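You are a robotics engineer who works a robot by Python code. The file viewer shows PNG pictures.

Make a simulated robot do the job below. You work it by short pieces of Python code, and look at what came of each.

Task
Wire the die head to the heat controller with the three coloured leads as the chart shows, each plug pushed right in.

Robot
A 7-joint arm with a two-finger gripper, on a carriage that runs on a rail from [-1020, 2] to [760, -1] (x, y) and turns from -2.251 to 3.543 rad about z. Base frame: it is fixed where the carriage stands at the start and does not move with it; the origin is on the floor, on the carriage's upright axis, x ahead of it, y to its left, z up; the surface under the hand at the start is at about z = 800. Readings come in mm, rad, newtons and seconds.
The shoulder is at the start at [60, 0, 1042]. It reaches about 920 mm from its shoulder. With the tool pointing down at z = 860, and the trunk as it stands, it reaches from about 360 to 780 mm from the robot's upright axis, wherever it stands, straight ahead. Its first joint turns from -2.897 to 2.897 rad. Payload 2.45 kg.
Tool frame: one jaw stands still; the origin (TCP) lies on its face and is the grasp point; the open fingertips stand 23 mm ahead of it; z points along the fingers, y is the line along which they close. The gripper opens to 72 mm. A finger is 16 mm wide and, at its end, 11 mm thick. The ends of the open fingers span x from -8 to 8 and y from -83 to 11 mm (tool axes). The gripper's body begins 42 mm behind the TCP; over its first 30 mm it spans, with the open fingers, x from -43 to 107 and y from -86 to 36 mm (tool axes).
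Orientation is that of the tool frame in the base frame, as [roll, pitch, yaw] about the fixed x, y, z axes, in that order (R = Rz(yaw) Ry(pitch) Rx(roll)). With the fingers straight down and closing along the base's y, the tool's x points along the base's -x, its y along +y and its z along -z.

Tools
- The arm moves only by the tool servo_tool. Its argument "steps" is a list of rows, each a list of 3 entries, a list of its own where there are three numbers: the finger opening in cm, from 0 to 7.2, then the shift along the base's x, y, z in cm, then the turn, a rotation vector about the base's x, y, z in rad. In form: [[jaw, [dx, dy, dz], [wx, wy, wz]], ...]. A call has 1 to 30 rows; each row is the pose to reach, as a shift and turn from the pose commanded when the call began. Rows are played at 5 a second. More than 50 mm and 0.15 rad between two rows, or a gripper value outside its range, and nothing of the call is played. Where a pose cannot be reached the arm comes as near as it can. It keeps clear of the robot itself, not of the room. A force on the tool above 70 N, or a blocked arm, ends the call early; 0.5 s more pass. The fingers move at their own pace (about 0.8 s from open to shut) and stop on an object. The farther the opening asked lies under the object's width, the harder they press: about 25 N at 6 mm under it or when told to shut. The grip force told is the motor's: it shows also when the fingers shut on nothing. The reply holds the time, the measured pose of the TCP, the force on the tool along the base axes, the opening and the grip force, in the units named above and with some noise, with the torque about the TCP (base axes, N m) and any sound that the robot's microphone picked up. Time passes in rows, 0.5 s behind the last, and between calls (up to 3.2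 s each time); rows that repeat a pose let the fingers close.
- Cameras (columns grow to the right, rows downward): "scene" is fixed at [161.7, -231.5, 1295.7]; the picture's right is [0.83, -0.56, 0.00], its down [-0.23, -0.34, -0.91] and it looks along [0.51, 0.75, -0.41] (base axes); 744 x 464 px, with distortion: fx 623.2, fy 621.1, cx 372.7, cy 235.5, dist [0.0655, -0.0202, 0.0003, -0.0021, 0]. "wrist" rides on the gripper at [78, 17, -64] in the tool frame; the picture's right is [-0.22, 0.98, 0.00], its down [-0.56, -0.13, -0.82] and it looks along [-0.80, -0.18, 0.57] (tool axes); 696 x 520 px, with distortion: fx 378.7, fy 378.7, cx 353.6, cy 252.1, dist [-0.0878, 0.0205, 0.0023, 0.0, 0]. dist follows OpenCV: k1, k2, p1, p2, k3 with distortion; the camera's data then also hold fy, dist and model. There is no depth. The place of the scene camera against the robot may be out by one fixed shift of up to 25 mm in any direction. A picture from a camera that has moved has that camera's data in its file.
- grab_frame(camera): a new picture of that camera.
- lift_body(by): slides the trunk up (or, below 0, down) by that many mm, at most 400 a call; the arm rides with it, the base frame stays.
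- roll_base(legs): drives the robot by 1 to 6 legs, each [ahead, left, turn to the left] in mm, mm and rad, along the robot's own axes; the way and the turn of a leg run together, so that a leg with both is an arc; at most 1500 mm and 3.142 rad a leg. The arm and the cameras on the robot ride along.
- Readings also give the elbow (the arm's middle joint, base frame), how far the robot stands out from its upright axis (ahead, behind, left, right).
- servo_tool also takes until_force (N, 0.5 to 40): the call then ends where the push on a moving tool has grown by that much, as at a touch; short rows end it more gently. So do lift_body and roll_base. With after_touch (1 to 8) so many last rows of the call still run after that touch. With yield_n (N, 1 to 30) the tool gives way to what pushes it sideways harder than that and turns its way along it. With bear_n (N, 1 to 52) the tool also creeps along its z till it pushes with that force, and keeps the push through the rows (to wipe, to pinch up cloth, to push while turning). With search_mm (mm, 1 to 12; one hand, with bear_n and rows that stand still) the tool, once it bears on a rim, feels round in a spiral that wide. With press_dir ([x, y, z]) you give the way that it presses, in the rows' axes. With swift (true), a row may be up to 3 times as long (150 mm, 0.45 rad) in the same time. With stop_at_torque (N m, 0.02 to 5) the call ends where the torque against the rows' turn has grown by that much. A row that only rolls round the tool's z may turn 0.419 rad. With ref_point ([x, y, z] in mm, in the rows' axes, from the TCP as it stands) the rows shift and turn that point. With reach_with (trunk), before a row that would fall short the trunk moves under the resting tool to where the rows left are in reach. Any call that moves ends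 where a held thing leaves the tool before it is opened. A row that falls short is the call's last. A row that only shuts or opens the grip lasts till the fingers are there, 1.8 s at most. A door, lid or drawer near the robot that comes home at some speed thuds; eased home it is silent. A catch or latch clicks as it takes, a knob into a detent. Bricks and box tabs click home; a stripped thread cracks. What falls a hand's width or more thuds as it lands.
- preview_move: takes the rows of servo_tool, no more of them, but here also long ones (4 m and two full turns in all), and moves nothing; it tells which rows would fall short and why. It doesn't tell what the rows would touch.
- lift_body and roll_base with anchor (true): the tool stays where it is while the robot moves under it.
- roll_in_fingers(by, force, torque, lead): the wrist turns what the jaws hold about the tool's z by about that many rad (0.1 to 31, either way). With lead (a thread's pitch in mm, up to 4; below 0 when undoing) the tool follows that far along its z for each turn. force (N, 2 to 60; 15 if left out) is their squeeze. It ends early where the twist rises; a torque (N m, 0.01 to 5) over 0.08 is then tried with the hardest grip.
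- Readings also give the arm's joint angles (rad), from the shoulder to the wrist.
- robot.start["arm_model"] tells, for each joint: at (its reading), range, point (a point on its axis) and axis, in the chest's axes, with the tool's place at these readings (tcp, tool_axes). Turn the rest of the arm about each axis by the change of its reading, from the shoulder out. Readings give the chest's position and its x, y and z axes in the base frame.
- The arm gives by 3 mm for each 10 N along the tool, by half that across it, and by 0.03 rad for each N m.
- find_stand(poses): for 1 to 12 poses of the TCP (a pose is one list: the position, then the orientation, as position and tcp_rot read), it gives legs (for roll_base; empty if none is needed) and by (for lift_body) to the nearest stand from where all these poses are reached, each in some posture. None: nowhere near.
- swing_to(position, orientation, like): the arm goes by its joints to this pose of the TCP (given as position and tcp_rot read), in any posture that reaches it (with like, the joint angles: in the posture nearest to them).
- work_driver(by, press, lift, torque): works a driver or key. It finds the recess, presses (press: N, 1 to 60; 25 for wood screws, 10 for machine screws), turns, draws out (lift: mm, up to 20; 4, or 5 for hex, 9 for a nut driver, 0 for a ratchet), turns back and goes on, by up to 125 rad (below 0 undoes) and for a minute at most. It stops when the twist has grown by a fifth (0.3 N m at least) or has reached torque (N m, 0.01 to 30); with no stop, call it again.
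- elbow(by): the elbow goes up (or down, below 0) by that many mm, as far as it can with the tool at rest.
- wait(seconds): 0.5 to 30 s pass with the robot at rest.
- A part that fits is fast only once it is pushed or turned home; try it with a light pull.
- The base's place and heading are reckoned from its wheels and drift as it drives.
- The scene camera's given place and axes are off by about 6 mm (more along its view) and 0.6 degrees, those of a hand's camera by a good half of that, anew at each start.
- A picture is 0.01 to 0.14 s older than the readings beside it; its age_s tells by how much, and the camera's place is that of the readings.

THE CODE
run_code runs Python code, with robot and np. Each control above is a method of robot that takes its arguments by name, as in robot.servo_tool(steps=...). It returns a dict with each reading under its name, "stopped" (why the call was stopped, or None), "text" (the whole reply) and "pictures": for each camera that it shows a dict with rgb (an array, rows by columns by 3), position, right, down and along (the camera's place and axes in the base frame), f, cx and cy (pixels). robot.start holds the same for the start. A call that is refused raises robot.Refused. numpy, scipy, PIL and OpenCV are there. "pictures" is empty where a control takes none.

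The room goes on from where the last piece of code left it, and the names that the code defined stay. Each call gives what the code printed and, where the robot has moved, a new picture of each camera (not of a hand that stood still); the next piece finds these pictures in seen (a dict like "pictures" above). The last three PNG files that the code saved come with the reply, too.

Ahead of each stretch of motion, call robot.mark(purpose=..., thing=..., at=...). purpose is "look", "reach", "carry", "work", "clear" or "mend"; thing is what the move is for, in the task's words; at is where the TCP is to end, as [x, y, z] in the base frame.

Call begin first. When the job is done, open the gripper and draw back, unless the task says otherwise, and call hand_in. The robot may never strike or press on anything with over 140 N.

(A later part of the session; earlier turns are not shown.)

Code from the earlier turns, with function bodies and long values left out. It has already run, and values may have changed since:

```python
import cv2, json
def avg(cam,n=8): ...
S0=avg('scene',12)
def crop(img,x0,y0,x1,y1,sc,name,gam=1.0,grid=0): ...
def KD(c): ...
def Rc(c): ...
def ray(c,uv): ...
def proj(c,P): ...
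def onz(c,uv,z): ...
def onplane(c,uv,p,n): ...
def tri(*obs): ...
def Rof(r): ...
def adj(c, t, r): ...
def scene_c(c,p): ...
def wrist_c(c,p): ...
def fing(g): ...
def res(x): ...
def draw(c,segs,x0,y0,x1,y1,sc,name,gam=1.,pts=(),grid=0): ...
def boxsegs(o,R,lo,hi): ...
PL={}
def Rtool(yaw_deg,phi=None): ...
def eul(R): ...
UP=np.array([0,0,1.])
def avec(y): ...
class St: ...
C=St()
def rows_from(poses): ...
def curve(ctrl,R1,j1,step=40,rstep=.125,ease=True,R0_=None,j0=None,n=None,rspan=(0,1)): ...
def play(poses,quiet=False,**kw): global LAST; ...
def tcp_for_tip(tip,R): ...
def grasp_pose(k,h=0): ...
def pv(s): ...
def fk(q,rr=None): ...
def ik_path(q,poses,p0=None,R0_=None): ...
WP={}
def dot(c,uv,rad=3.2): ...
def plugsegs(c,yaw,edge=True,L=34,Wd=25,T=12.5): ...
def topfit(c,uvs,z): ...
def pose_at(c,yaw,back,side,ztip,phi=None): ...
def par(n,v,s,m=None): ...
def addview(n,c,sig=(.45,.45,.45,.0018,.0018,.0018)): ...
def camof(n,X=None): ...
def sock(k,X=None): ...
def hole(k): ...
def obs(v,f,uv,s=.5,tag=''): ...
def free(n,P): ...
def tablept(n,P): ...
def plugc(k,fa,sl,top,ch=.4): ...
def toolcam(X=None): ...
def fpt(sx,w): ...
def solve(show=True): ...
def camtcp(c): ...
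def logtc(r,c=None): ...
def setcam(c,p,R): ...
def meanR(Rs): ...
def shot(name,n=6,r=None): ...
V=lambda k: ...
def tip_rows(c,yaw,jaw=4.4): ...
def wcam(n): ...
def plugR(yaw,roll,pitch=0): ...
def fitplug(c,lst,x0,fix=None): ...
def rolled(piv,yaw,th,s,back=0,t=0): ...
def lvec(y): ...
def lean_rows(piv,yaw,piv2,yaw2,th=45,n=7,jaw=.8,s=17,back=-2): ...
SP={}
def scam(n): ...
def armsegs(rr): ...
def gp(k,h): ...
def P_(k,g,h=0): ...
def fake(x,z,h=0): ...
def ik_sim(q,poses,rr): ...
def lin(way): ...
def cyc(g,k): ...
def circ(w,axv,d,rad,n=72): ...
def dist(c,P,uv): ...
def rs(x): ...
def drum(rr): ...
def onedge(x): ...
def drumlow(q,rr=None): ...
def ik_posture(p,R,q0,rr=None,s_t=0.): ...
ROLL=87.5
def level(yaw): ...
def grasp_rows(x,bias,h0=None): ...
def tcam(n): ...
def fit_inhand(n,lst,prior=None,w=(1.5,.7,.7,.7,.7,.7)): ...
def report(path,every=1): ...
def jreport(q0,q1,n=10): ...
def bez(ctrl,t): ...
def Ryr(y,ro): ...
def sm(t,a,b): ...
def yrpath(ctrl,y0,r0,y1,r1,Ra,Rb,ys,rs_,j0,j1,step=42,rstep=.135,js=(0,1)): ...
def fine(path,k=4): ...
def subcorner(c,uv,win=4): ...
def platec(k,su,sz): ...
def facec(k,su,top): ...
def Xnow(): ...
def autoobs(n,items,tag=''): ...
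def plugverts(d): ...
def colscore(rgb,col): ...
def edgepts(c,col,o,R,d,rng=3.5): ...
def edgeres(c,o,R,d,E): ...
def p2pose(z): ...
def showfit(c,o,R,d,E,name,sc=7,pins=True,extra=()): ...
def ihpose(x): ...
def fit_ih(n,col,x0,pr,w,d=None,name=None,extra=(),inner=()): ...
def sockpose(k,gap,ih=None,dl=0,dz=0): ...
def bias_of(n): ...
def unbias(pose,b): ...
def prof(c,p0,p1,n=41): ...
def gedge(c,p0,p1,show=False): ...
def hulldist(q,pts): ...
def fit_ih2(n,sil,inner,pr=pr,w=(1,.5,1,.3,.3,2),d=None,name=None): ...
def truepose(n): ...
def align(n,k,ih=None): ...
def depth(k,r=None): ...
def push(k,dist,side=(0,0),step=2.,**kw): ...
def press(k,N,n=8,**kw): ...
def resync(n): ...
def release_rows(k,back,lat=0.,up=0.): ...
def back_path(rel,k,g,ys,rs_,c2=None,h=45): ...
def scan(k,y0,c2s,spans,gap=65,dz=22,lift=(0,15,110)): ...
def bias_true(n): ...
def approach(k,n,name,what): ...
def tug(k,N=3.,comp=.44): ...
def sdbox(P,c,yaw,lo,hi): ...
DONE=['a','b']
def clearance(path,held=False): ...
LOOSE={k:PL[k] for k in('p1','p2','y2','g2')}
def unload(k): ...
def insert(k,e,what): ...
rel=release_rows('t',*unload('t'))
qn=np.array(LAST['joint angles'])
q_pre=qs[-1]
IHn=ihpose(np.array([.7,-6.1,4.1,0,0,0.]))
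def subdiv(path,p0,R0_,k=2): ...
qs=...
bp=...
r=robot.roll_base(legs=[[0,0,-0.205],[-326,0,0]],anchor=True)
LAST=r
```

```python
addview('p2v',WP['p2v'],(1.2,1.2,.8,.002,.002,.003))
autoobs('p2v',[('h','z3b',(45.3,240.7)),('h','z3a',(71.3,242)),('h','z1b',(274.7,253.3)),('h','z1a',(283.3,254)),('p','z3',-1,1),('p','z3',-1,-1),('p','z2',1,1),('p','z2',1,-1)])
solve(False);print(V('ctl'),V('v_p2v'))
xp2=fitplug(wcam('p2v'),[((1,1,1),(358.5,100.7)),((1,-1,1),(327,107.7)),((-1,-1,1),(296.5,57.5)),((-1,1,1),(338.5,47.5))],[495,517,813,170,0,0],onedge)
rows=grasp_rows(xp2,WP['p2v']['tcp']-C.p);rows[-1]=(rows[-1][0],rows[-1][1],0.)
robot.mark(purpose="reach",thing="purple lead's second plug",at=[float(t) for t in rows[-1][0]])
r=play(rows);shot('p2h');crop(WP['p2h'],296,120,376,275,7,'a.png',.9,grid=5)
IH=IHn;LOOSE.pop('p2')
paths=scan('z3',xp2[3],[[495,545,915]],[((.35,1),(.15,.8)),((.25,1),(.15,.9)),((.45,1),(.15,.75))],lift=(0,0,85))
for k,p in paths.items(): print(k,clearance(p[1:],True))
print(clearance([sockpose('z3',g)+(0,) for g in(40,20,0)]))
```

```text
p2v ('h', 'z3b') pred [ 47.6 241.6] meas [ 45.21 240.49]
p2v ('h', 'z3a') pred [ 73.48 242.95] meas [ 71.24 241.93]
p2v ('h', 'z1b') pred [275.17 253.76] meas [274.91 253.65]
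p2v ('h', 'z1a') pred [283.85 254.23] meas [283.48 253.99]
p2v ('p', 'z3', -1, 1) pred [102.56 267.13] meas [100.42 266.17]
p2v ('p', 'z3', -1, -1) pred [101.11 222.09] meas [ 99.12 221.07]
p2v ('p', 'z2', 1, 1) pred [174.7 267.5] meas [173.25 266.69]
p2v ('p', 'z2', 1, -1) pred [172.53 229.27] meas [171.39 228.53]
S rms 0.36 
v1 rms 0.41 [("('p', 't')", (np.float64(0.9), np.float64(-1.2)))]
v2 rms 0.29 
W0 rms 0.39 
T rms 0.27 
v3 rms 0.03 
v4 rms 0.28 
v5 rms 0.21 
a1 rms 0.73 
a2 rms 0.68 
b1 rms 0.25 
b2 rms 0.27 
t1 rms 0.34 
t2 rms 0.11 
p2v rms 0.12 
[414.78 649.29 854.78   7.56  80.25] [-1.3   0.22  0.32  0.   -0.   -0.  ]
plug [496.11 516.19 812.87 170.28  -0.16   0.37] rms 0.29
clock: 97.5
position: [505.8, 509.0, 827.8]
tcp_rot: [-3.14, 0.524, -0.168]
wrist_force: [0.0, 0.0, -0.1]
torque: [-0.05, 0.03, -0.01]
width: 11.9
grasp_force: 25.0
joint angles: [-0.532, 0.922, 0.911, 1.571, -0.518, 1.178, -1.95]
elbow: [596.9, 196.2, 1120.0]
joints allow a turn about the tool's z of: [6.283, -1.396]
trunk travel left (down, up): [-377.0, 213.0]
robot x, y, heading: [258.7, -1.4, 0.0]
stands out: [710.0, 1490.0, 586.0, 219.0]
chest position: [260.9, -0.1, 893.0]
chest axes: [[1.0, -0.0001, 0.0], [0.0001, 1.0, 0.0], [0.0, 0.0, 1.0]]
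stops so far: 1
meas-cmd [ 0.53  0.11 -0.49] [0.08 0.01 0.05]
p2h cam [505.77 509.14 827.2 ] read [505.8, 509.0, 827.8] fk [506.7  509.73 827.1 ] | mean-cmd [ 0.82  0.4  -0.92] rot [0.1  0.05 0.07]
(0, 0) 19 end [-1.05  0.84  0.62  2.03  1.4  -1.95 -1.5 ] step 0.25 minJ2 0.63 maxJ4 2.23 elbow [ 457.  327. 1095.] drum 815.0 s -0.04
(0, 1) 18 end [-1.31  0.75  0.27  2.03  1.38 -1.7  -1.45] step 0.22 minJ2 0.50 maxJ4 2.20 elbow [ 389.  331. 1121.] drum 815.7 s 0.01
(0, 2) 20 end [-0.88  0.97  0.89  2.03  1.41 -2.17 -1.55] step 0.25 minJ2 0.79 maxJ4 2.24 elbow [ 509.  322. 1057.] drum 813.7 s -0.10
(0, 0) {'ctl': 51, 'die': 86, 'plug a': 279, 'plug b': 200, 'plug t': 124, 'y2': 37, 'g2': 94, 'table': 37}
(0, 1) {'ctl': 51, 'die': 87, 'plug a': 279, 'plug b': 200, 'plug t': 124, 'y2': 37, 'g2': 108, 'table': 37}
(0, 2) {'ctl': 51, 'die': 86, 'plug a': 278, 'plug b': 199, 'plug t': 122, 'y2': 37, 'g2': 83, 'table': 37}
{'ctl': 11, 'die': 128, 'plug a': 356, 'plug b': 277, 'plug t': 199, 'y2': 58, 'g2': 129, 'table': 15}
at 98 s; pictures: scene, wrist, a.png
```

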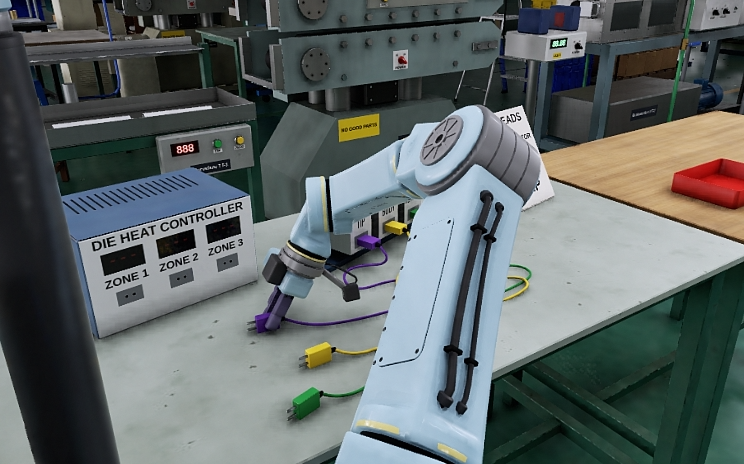

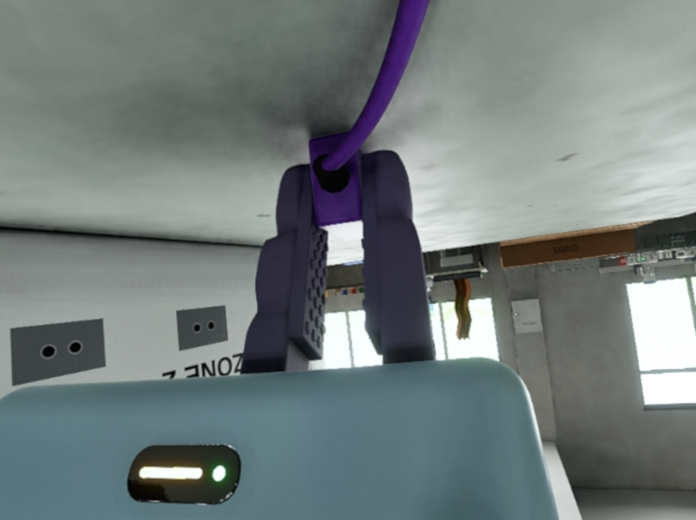

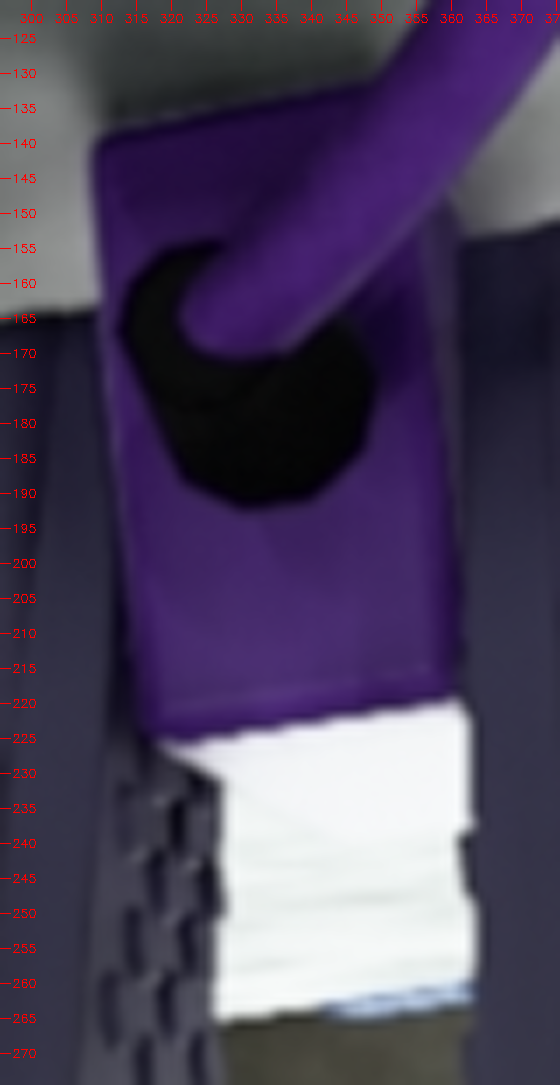

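```python
path=paths[0,1];txt=pv(path);print(txt)
if txt.startswith('every'):
    robot.mark(purpose="carry",thing="purple lead's second plug to the zone 3 socket",at=[float(t) for t in path[-1][0]])
    r=play(path);shot('z31');crop(WP['z31'],200,60,520,330,4,'a.png',.8,grid=10);crop(WP['z31'],296,120,376,275,7,'b.png',.9,grid=5)
```

```text
every row is in reach
clock: 101.6
position: [491.1, 564.1, 871.7]
tcp_rot: [-1.619, 0.009, -0.916]
wrist_force: [-0.2, -0.3, 0.2]
torque: [-0.03, 0.0, -0.01]
width: 11.9
grasp_force: 24.8
joint angles: [-1.319, 0.756, 0.255, 2.032, 1.374, -1.688, -1.445]
elbow: [386.1, 297.0, 1165.9]
joints allow a turn about the tool's z of: [4.538, -1.571]
trunk travel left (down, up): [-377.0, 213.0]
robot x, y, heading: [258.7, -1.4, 0.0]
stands out: [710.0, 1490.0, 585.0, 219.0]
chest position: [259.1, -0.5, 893.6]
chest axes: [[1.0, -0.0001, 0.0], [0.0001, 1.0, 0.0001], [0.0, -0.0001, 1.0]]
stops so far: 1
meas-cmd [ 0.23  0.33 -0.41] [ 0.05  0.16 -0.01]
z31 cam [490.56 563.45 870.34] read [491.1, 564.1, 871.7] fk [489.81 563.87 870.42] | mean-cmd [-0.38  0.04 -1.29] rot [-0.06  0.14  0.01]
at 102 s; pictures: scene, wrist, a.png, b.png
```

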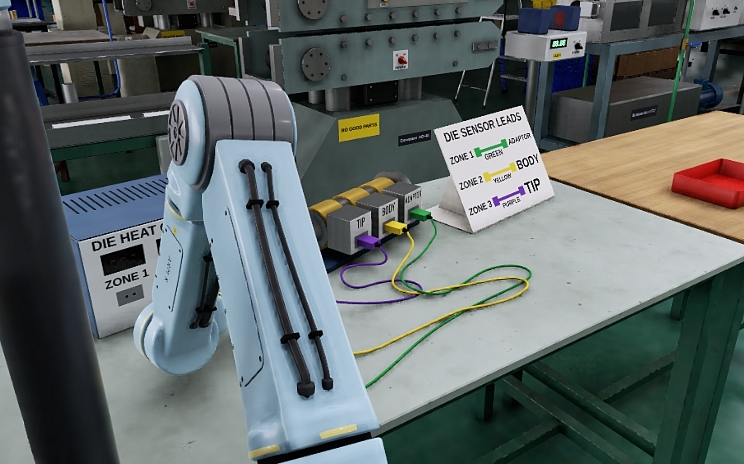

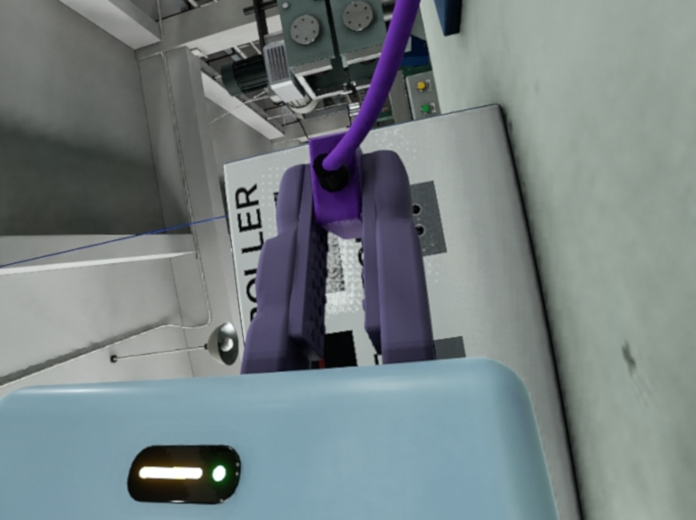

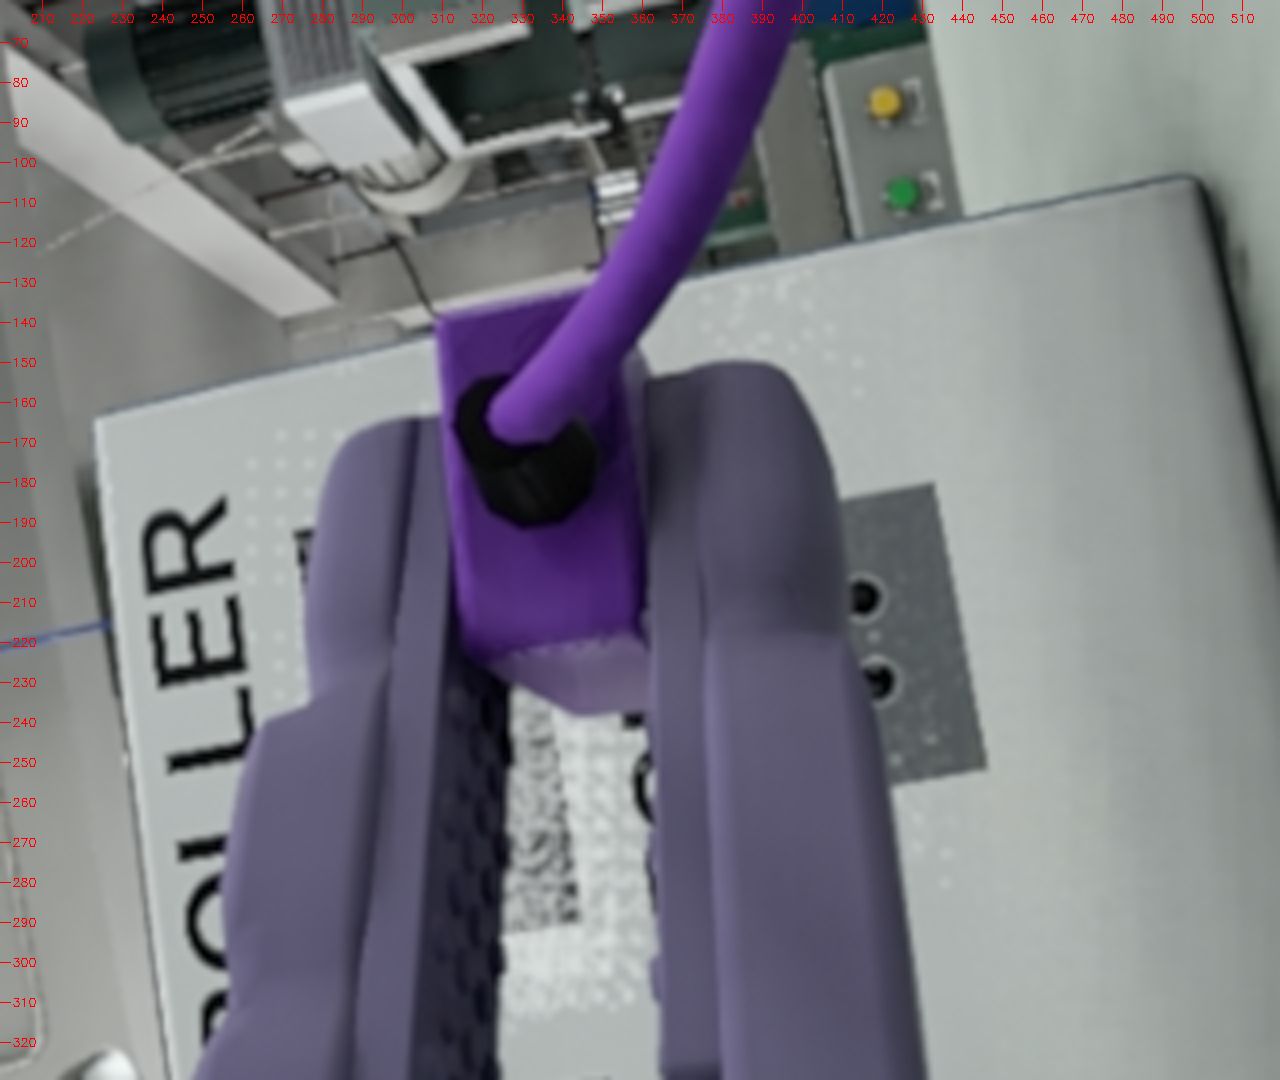

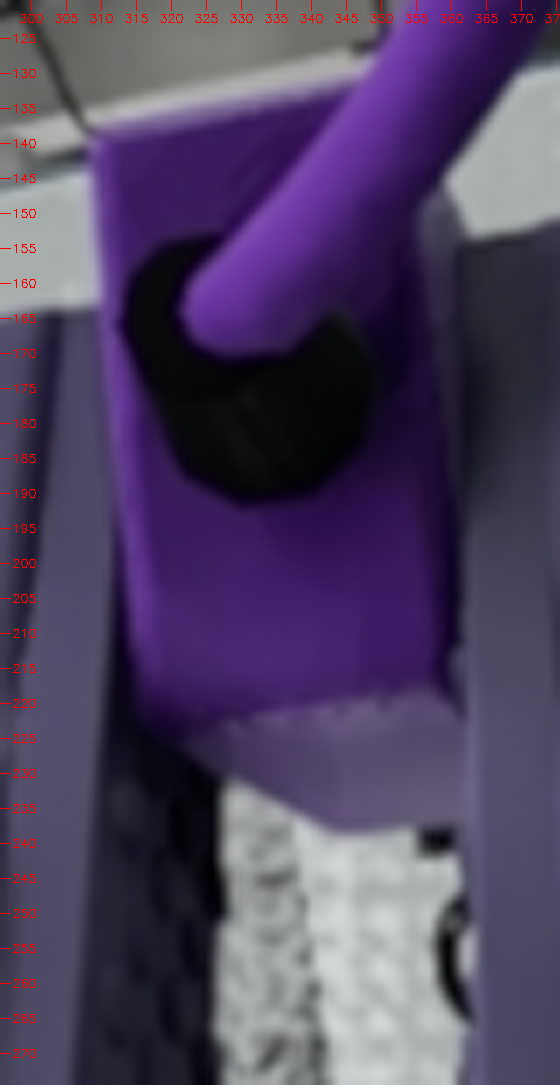

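```python
SP['z31']=avg('scene',6);draw(scam('z31'),drum(LAST),110,270,240,390,7,'c.png',1.)
addview('z31',WP['z31'],(1.2,1.2,.8,.002,.002,.003))
autoobs('z31',[('p','z3',1,-1,(433.3,180)),('p','z3',-1,-1,(446.7,251.7)),('p','z2',1,-1)])
obs('z31',hole('z3b'),(415.2,208.7),.5,'h');obs('z31',hole('z3a'),(419,230),.6,'h')
solve(False);print(V('ctl'),V('v_z31'))
xi=fit_ih2('z31',[(350,238.1),(357,237.3),(318,136.3),(340,132.2),(309,150),(313.8,205),(330,231.3),(338,236),(360.5,148.5)],[(330,222.7),(350,219.5)],pr=np.array([1.5,-5.95,4.4,0,0,0]))
IH=ihpose(xi)
approach('z3','z31','z32',"purple lead's second plug to the zone 3 socket")
```

```text
z31 ('p', 'z3', 1, -1) pred [430.98 180.45] meas [432.8  180.11]
z31 ('p', 'z3', -1, -1) pred [444.63 252.25] meas [446.43 251.68]
z31 ('p', 'z2', 1, -1) pred [459.79 335.85] meas [461.52 335.51]
S rms 0.36 
v1 rms 0.41 [("('p', 't')", (np.float64(0.9), np.float64(-1.2)))]
v2 rms 0.29 
W0 rms 0.39 
T rms 0.26 
v3 rms 0.03 
v4 rms 0.28 
v5 rms 0.21 
a1 rms 0.73 
a2 rms 0.68 
b1 rms 0.25 
b2 rms 0.27 
t1 rms 0.34 
t2 rms 0.12 
p2v rms 0.12 
z31 rms 0.14 
[414.72 649.37 854.7    7.56  80.27] [-0.15  0.07  0.64  0.   -0.    0.  ]
z31 in hand [ 2.56 -6.2   4.17 -0.09  0.37 -0.49] res [-0.41 -0.29 -0.34 -0.27 -0.12  0.13  0.53  0.6   0.64 -0.25 -0.55]
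   pin tips px [361.11 197.39] [364.11 224.62]
bias [-0.54  0.1  -0.57]
body face from panel (along,left,up) [-18.98   0.53   1.19] force (along,left,up) [-0.1 -1.5  0. ] torque [0.01, 0.01, 0.01] | stopped: None width 11.9 25.1
z32 cam [486.46 608.3  850.34] read [485.0, 607.9, 851.3] fk [483.99 607.44 850.29] | mean-cmd [-0.38  0.25  0.2 ] rot [0.05 0.16 0.09]
drum (np.float64(813.5423457506647), np.float64(0.06586290951409723))
at 104 s; pictures: scene, wrist, c.png, a.png
```

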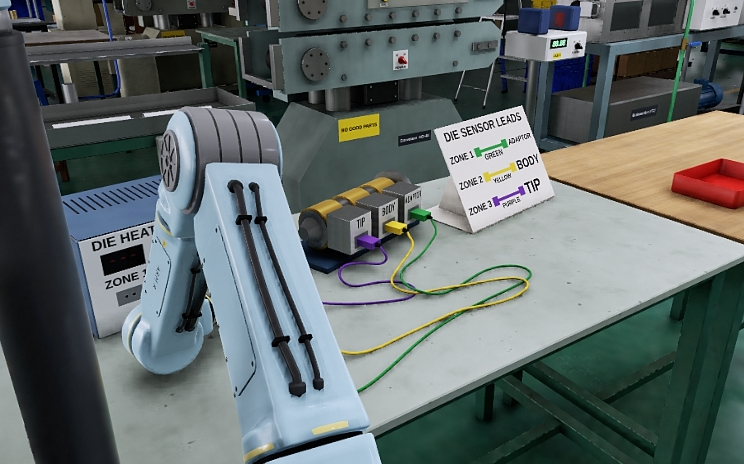

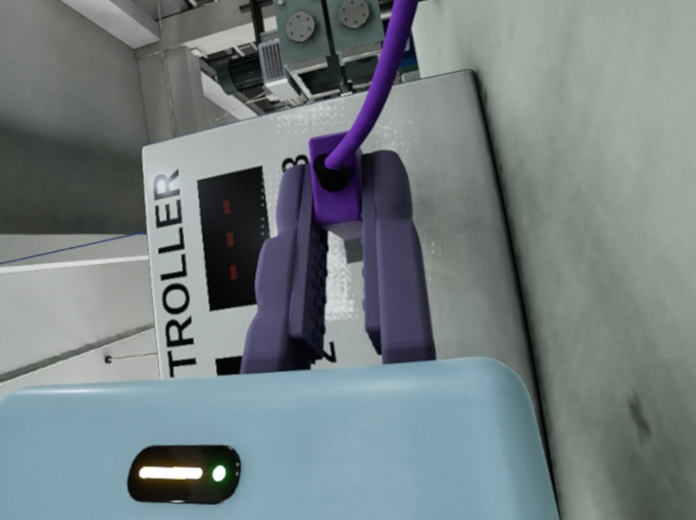

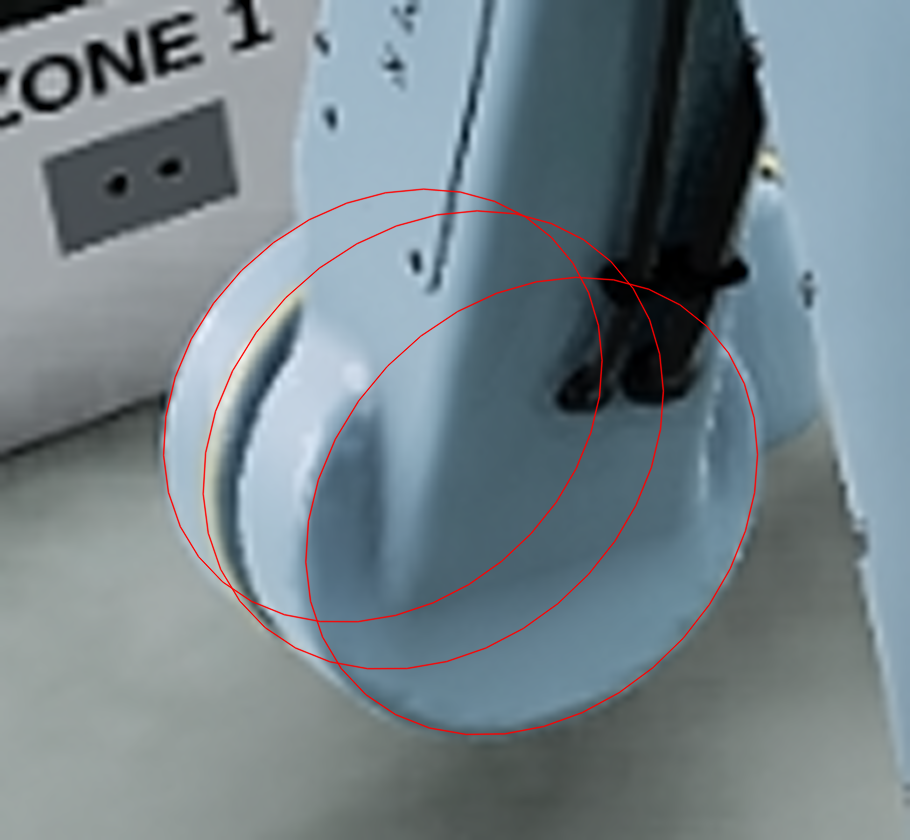

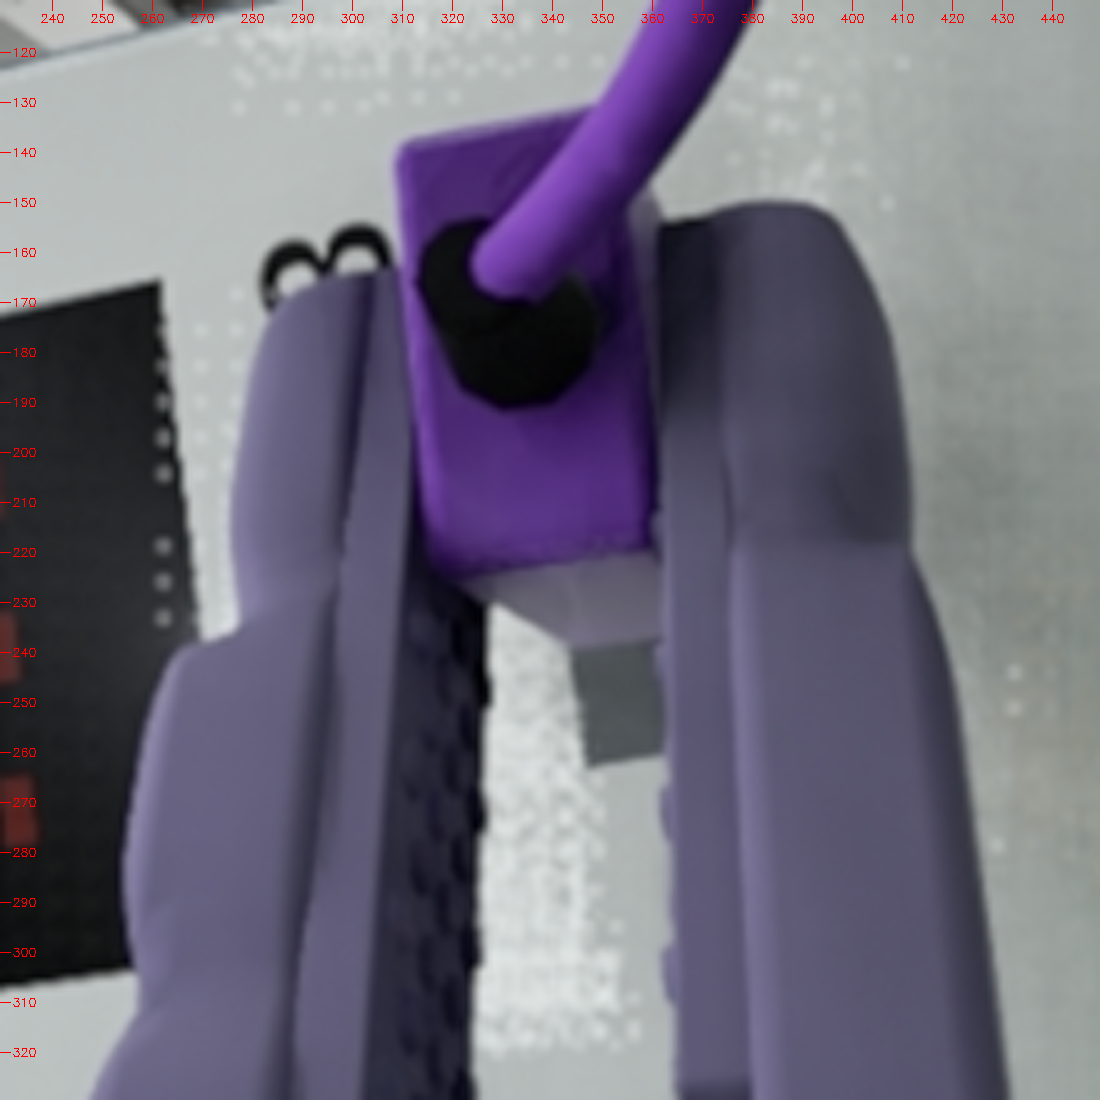

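```python
addview('z32',WP['z32'],(1.,1.,.8,.002,.002,.003))
obs('z32',platec('z3',-1,1),(346.2,263.2),.5,'p')
# display corners of zone 3 and panel corner, shared with the earlier picture
f=free('ctr',onplane(camof('z31'),(223,163.5),sock('z3')[0],avec(sock('z3')[1])));obs('z31',f,(223,163.5),.7,'ctr');obs('z32',f,subcorner(WP['z32'],(142.5,146.5)),.7,'ctr')
solve(False);print(V('ctl'),V('v_z32'));e=align('z32','z3')
if np.abs(e[1:]).max()<2:
    r=insert('z3',e,"purple plug into the zone 3 socket");shot('z33');crop(WP['z33'],230,110,450,330,5,'a.png',.8,grid=10)
```

```text
S rms 0.36 
v1 rms 0.41 [("('p', 't')", (np.float64(0.9), np.float64(-1.2)))]
v2 rms 0.29 
W0 rms 0.39 
T rms 0.25 
v3 rms 0.03 
v4 rms 0.28 
v5 rms 0.21 
a1 rms 0.73 
a2 rms 0.68 
b1 rms 0.25 
b2 rms 0.27 
t1 rms 0.34 
t2 rms 0.12 
p2v rms 0.12 
z31 rms 0.14 
z32 rms 0.09 
[414.71 649.41 854.67   7.56  80.27] [-0.08 -0.18  0.2   0.    0.    0.  ]
pin tip minus hole (along, left, up): [-5.07 -0.03  1.28] [-5.06  0.    0.79] axis off (left, up) deg [ 0.08 -0.92]
body face from panel (along,left,up) [-8.45  0.04  0.49] force (along,left,up) [-4.84  0.74  1.7 ] torque [0.14, -0.06, -0.08] | stopped: None width 11.9 25.0
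body face from panel (along,left,up) [-8.45  0.04  0.49] force (along,left,up) [-4.84  0.74  1.7 ] torque [0.14, -0.06, -0.08] | stopped: None width 11.9 25.0
body face from panel (along,left,up) [ 2.3  -0.96  0.92] force (along,left,up) [-21.07   0.88   0.2 ] torque [0.22, -0.16, -0.15] | stopped: None width 11.9 25.3
    heard: snap
z33 cam [482.77 628.84 849.59] read [483.1, 629.1, 850.8] fk [482.6  629.24 849.55] | mean-cmd [-0.28 -0.04 -0.82] rot [-0.05  0.02  0.04]
at 109 s; pictures: scene, wrist, a.png
```

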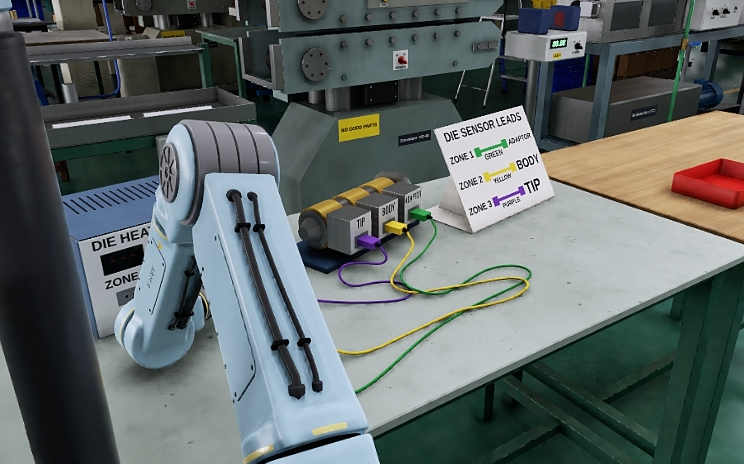

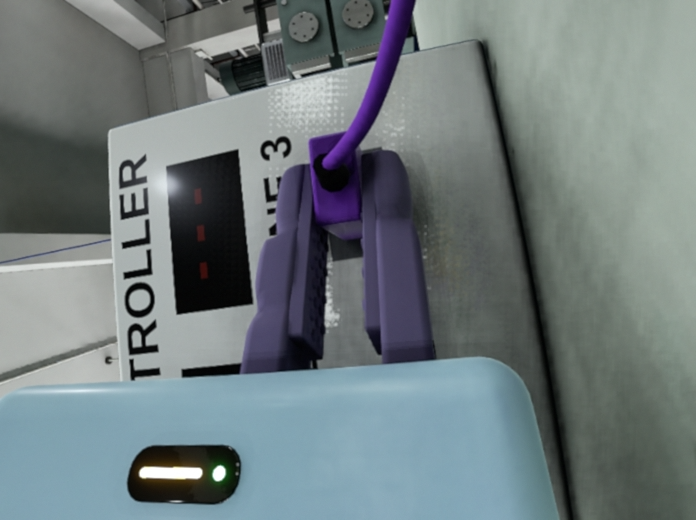

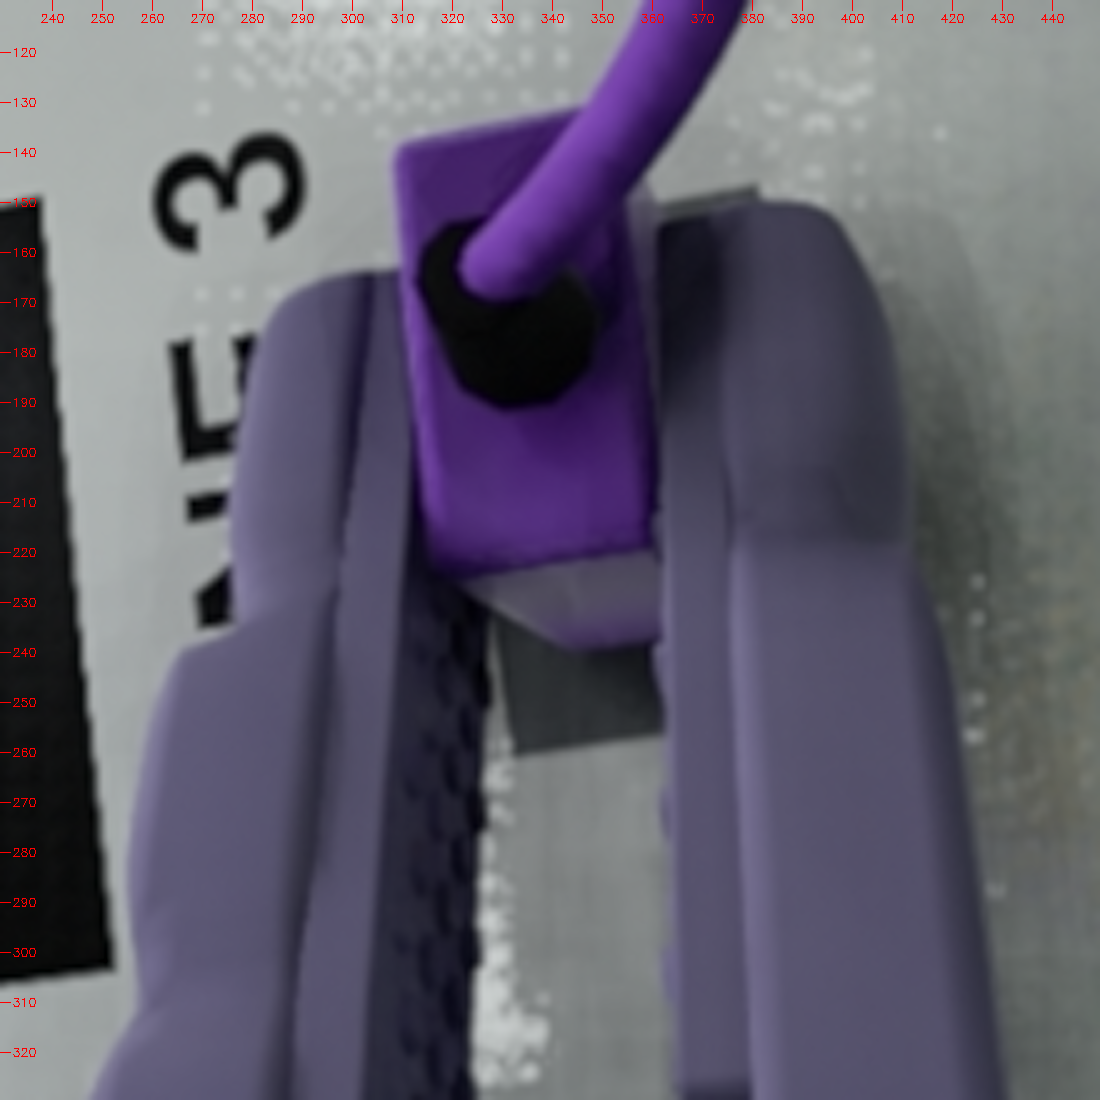

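```python
r=tug('z3',3,.33);DONE.append('z3')
def shift(a,b,box):
    x0,y0,x1,y1=box;A=a['f32'][y0:y1,x0:x1].mean(2).astype(np.float32);B=b['f32'][y0:y1,x0:x1].mean(2).astype(np.float32)
    M=np.eye(2,3,dtype=np.float32);_,M=cv2.findTransformECC(A,B,M,cv2.MOTION_TRANSLATION,(3,50,1e-5),None,3);return M[:,2]
Sn=avg('scene',6);print('controller shift px',shift(S0,Sn,(80,228,128,282)),'die',shift(S0,Sn,(305,175,420,226)))
rel=release_rows('z3',*unload('z3'));qn=np.array(LAST['joint angles'])
def scanback(k,g,c2,spans):
    out={}
    for j,(ys,rs_) in enumerate(spans):
        bp=back_path(rel,k,g,ys,rs_,c2=c2);qs=np.array(ik_path(qn,fine(rel+bp,3)));out[j]=(ys,rs_,c2)
        print(j,len(bp),'end',qs[-1],'maxstep',(np.abs(np.diff(qs,axis=0)).max()*3).round(2),'elbow',fk(qs[-1])[2][3].round(0),clearance(bp))
    return out
opt=scanback('z3','y2',[510,440,920],[((.1,.7),(.3,1)),((.1,.8),(.2,.95)),((.15,.9),(.15,.9)),((.2,.95),(.1,.8))])
```

```text
pull 7.942237780182583 [1.09, 2.59, 1.58]
body face from panel (along,left,up) [ 2.46 -0.97  1.31] force (along,left,up) [ 3.05 -0.61  2.3 ] torque [0.1, -0.2, -0.06] | stopped: None width 11.9 25.0
controller shift px [-0.01  0.02] die [-0.05 -0.25]
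0 20 end [-0.77  0.52  0.2   1.83 -2.41 -1.35  1.13] maxstep 0.41 elbow [ 483.  169. 1227.] {'ctl': 29, 'die': 157, 'plug a': 298, 'plug b': 223, 'plug t': 151, 'plug z3': 7, 'y2': 23, 'g2': 61, 'table': 29}
1 19 end [-0.13  0.94  1.3   1.83 -0.81  1.38 -1.99] maxstep 0.29 elbow [ 645.   81. 1126.] {'ctl': 29, 'die': 153, 'plug a': 303, 'plug b': 231, 'plug t': 165, 'plug z3': 7, 'y2': 23, 'g2': 61, 'table': 29}
2 19 end [-0.26  0.73  0.99  1.83 -0.49  1.28 -2.26] maxstep 0.21 elbow [ 589.  104. 1182.] {'ctl': 29, 'die': 149, 'plug a': 312, 'plug b': 241, 'plug t': 179, 'plug z3': 7, 'y2': 23, 'g2': 61, 'table': 29}
3 19 end [-0.56  0.56  0.5   1.83 -0.16  1.3  -2.6 ] maxstep 0.25 elbow [ 517.  146. 1219.] {'ctl': 29, 'die': 142, 'plug a': 314, 'plug b': 245, 'plug t': 180, 'plug z3': 7, 'y2': 23, 'g2': 61, 'table': 29}
at 110 s; pictures: scene, wrist
```

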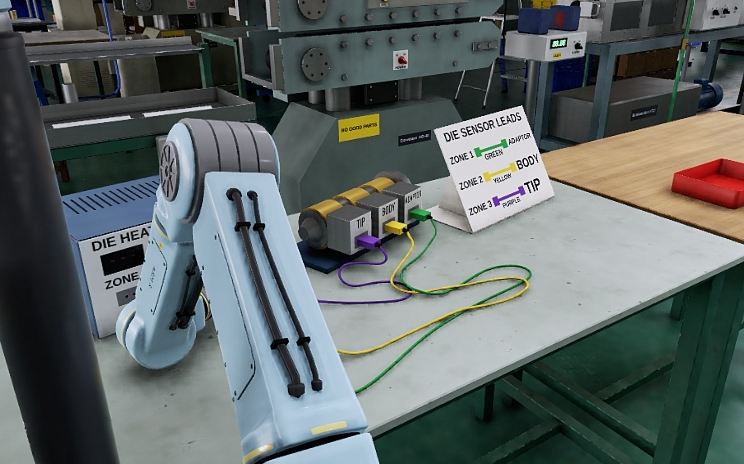

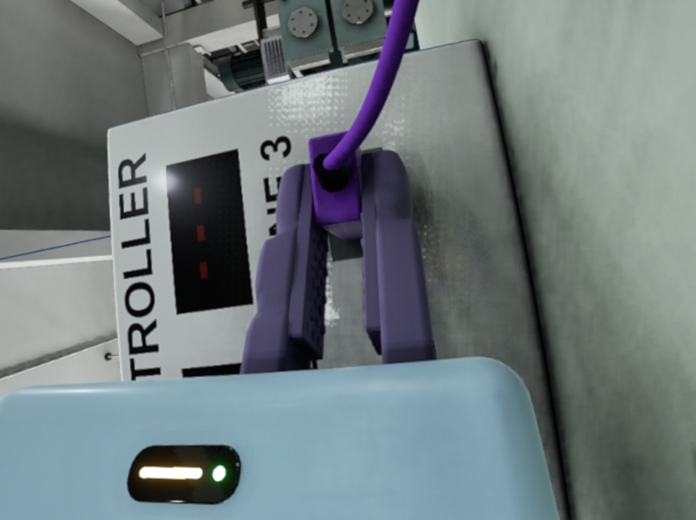

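```python
def leave(k,g,o,what,nxt,h=45):
    ys,rs_,c2=o;txt=pv(rel+back_path(rel,k,g,ys,rs_,c2=c2,h=h));print(txt)
    if not txt.startswith('every'): return
    robot.mark(purpose="clear",thing=what,at=[float(t) for t in rel[-1][0]])
    r=play(rel,quiet=True);print(r['stopped'],r['wrist_force'],r['width']);shot(k+'6');crop(WP[k+'6'],100,0,696,380,2,'a.png',.8,grid=20)
    if not r['stopped'] and np.linalg.norm(r['wrist_force'])<2.5:
        resync(k+'6');bp=back_path([(C.p.copy(),C.R.copy(),3.)],k,g,ys,rs_,c2=c2,h=h)
        robot.mark(purpose="reach",thing=nxt,at=[float(t) for t in bp[-1][0]])
        r=play(bp);shot(g+'v');crop(WP[g+'v'],120,0,600,300,2.8,'b.png',.8,grid=20)
leave('z3','y2',opt[2],"purple plug in the zone 3 socket","yellow lead's second plug")
```

```text
every row is in reach
None [0.6, 0.3, 0.2] 29.5
z36 cam [460.89 610.99 849.71] read [461.9, 610.8, 850.7] fk [460.69 611.72 850.14] | mean-cmd [ 0.45 -1.53  0.58] rot [-0.34  0.15  0.22]
clock: 115.7
position: [526.9, 392.9, 871.7]
tcp_rot: [-3.141, 0.521, -0.002]
wrist_force: [0.5, -0.3, -0.4]
torque: [0.02, -0.01, 0.03]
width: 32.7
grasp_force: 0.1
joint angles: [-0.276, 0.721, 0.965, 1.824, -0.466, 1.276, -2.264]
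elbow: [587.0, 105.6, 1183.9]
joints allow a turn about the tool's z of: [6.283, -1.222]
trunk travel left (down, up): [-377.0, 213.0]
robot x, y, heading: [258.7, -1.3, 0.0]
stands out: [710.0, 1490.0, 472.0, 218.0]
chest position: [259.8, 0.3, 894.1]
chest axes: [[1.0, -0.0001, 0.0], [0.0001, 1.0, -0.0002], [0.0, 0.0002, 1.0]]
stops so far: 1
meas-cmd [-0.82  1.66 -1.22] [ 0.03 -0.15 -0.38]
y2v cam [527.66 392.82 870.82] read [526.9, 392.9, 871.7] fk [527.1  393.63 872.22] | mean-cmd [-0.5   1.88 -1.34] rot [ 0.04 -0.09 -0.32]
at 116 s; pictures: scene, wrist, a.png, b.png
```

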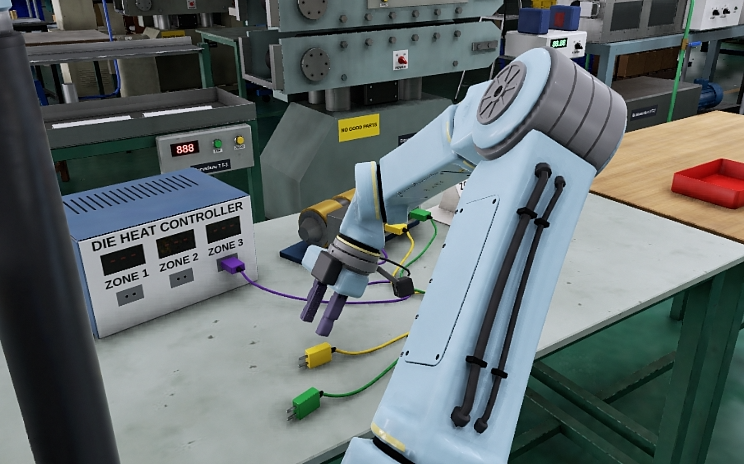

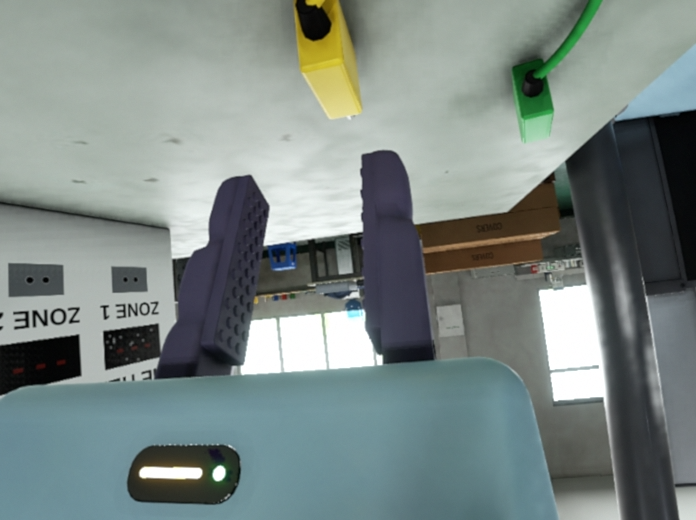

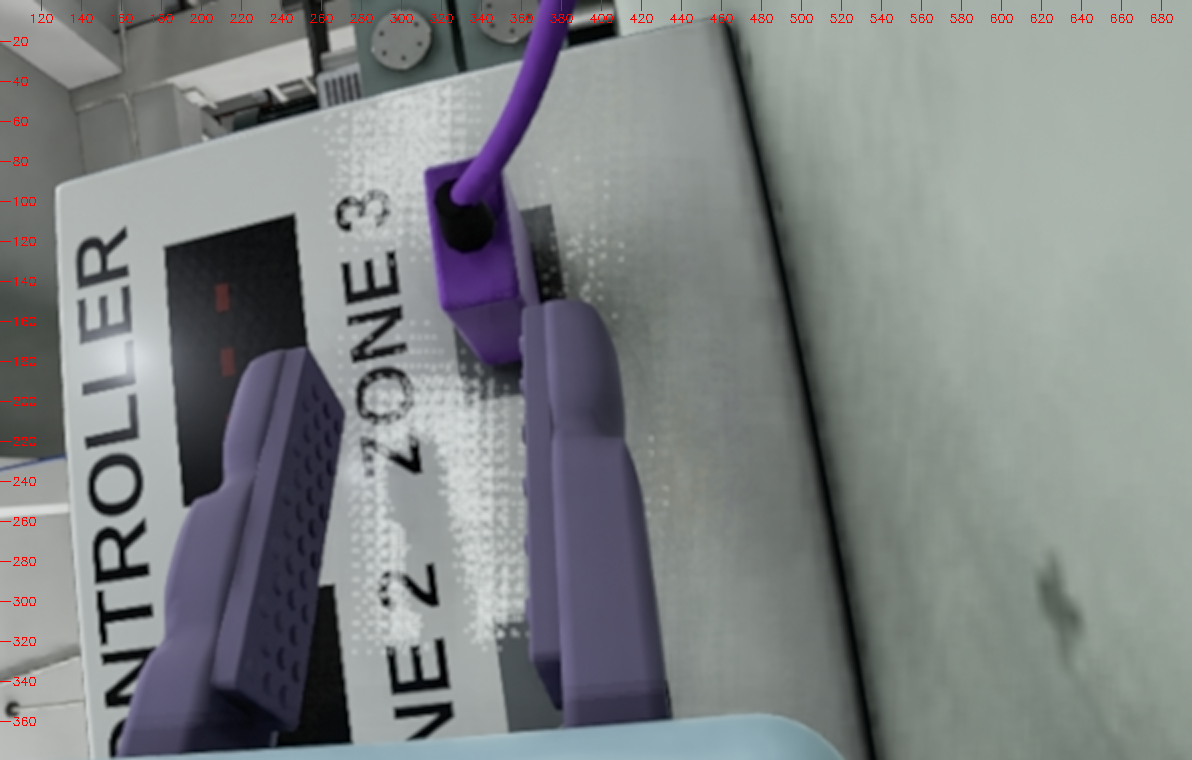

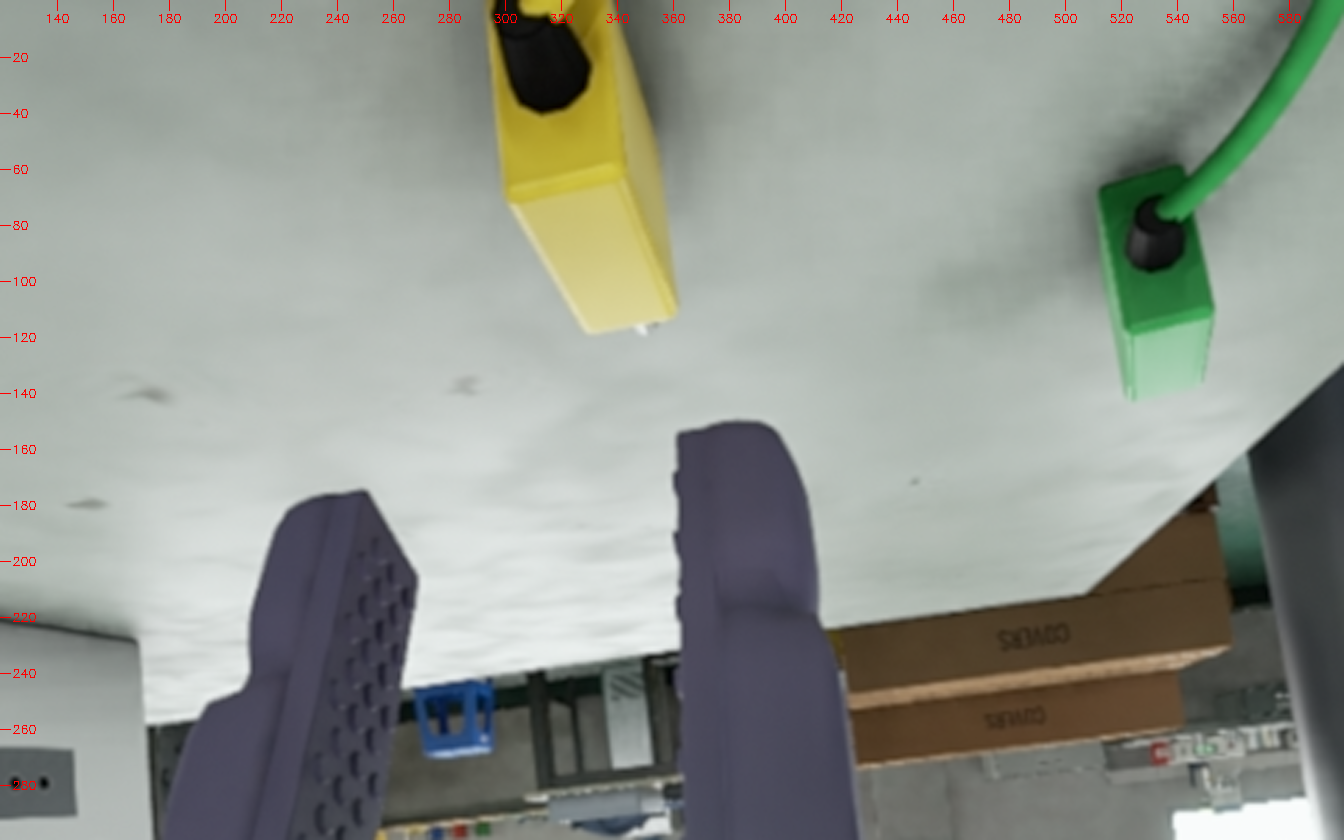

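```python
xy2=fitplug(wcam('y2v'),[((1,1,1),(361.7,112.3)),((1,-1,1),(329.5,119.2)),((-1,-1,1),(300.3,70.5)),((-1,1,1),(343.3,61.5))],[517,399,813,180,0,0],onedge)
rows=grasp_rows(xy2,WP['y2v']['tcp']-C.p);rows[-1]=(rows[-1][0],rows[-1][1],0.)
robot.mark(purpose="reach",thing="yellow lead's second plug",at=[float(t) for t in rows[-1][0]])
r=play(rows);shot('y2h');crop(WP['y2h'],296,120,376,275,7,'a.png',.9,grid=5)
IH=IHn;LOOSE.pop('y2')
paths=scan('z2',xy2[3],[[440,520,915]],[((.35,1),(.15,.8)),((.25,1),(.15,.9)),((.45,1),(.15,.75))],lift=(-5,15,90))
for k,p in paths.items(): print(k,clearance(p[1:],True))
print(clearance([sockpose('z2',g)+(0,) for g in(40,20,0)]))
```

```text
plug [516.83 398.81 812.87 179.65  -0.05   0.25] rms 0.27
clock: 117.5
position: [527.8, 392.2, 827.1]
tcp_rot: [3.139, 0.523, -0.009]
wrist_force: [0.4, 0.7, 0.3]
torque: [0.01, 0.04, 0.04]
width: 12.0
grasp_force: 24.9
joint angles: [-0.304, 0.791, 0.92, 1.862, -0.475, 1.159, -2.218]
elbow: [600.6, 120.3, 1161.0]
joints allow a turn about the tool's z of: [6.283, -1.222]
trunk travel left (down, up): [-377.0, 213.0]
robot x, y, heading: [258.7, -1.4, 0.0]
stands out: [710.0, 1490.0, 472.0, 219.0]
chest position: [259.9, 0.2, 894.1]
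chest axes: [[1.0, -0.0001, 0.0], [0.0001, 1.0, 0.0], [0.0, 0.0, 1.0]]
stops so far: 1
meas-cmd [ 0.    1.33 -2.08] [-0.13 -0.03 -0.09]
y2h cam [527.17 393.16 826.75] read [527.8, 392.2, 827.1] fk [526.86 393.84 827.52] | mean-cmd [-0.52  2.2  -2.05] rot [-0.14 -0.04 -0.04]
(0, 0) 20 end [-1.08  0.93  0.83  2.06  1.68 -2.32 -1.36] step 0.27 minJ2 0.73 maxJ4 2.39 elbow [ 454.  346. 1064.] drum 814.6 s 0.05
(0, 1) 19 end [-1.25  0.82  0.58  2.06  1.63 -2.06 -1.38] step 0.25 minJ2 0.54 maxJ4 2.35 elbow [ 400.  342. 1102.] drum 814.5 s 0.05
(0, 2) 21 end [-0.97  1.07  1.04  2.06  1.76 -2.6  -1.3 ] step 0.29 minJ2 0.73 maxJ4 2.40 elbow [ 502.  347. 1006.] drum 815.0 s 0.03
(0, 0) {'ctl': 51, 'die': 156, 'plug a': 311, 'plug b': 237, 'plug t': 169, 'plug z3': 62, 'g2': 69, 'table': 36}
(0, 1) {'ctl': 51, 'die': 155, 'plug a': 312, 'plug b': 240, 'plug t': 176, 'plug z3': 62, 'g2': 69, 'table': 36}
(0, 2) {'ctl': 51, 'die': 156, 'plug a': 311, 'plug b': 235, 'plug t': 163, 'plug z3': 62, 'g2': 66, 'table': 36}
{'ctl': 11, 'die': 207, 'plug a': 436, 'plug b': 357, 'plug t': 279, 'plug z3': 59, 'g2': 129, 'table': 14}
at 118 s; pictures: scene, wrist, a.png
```

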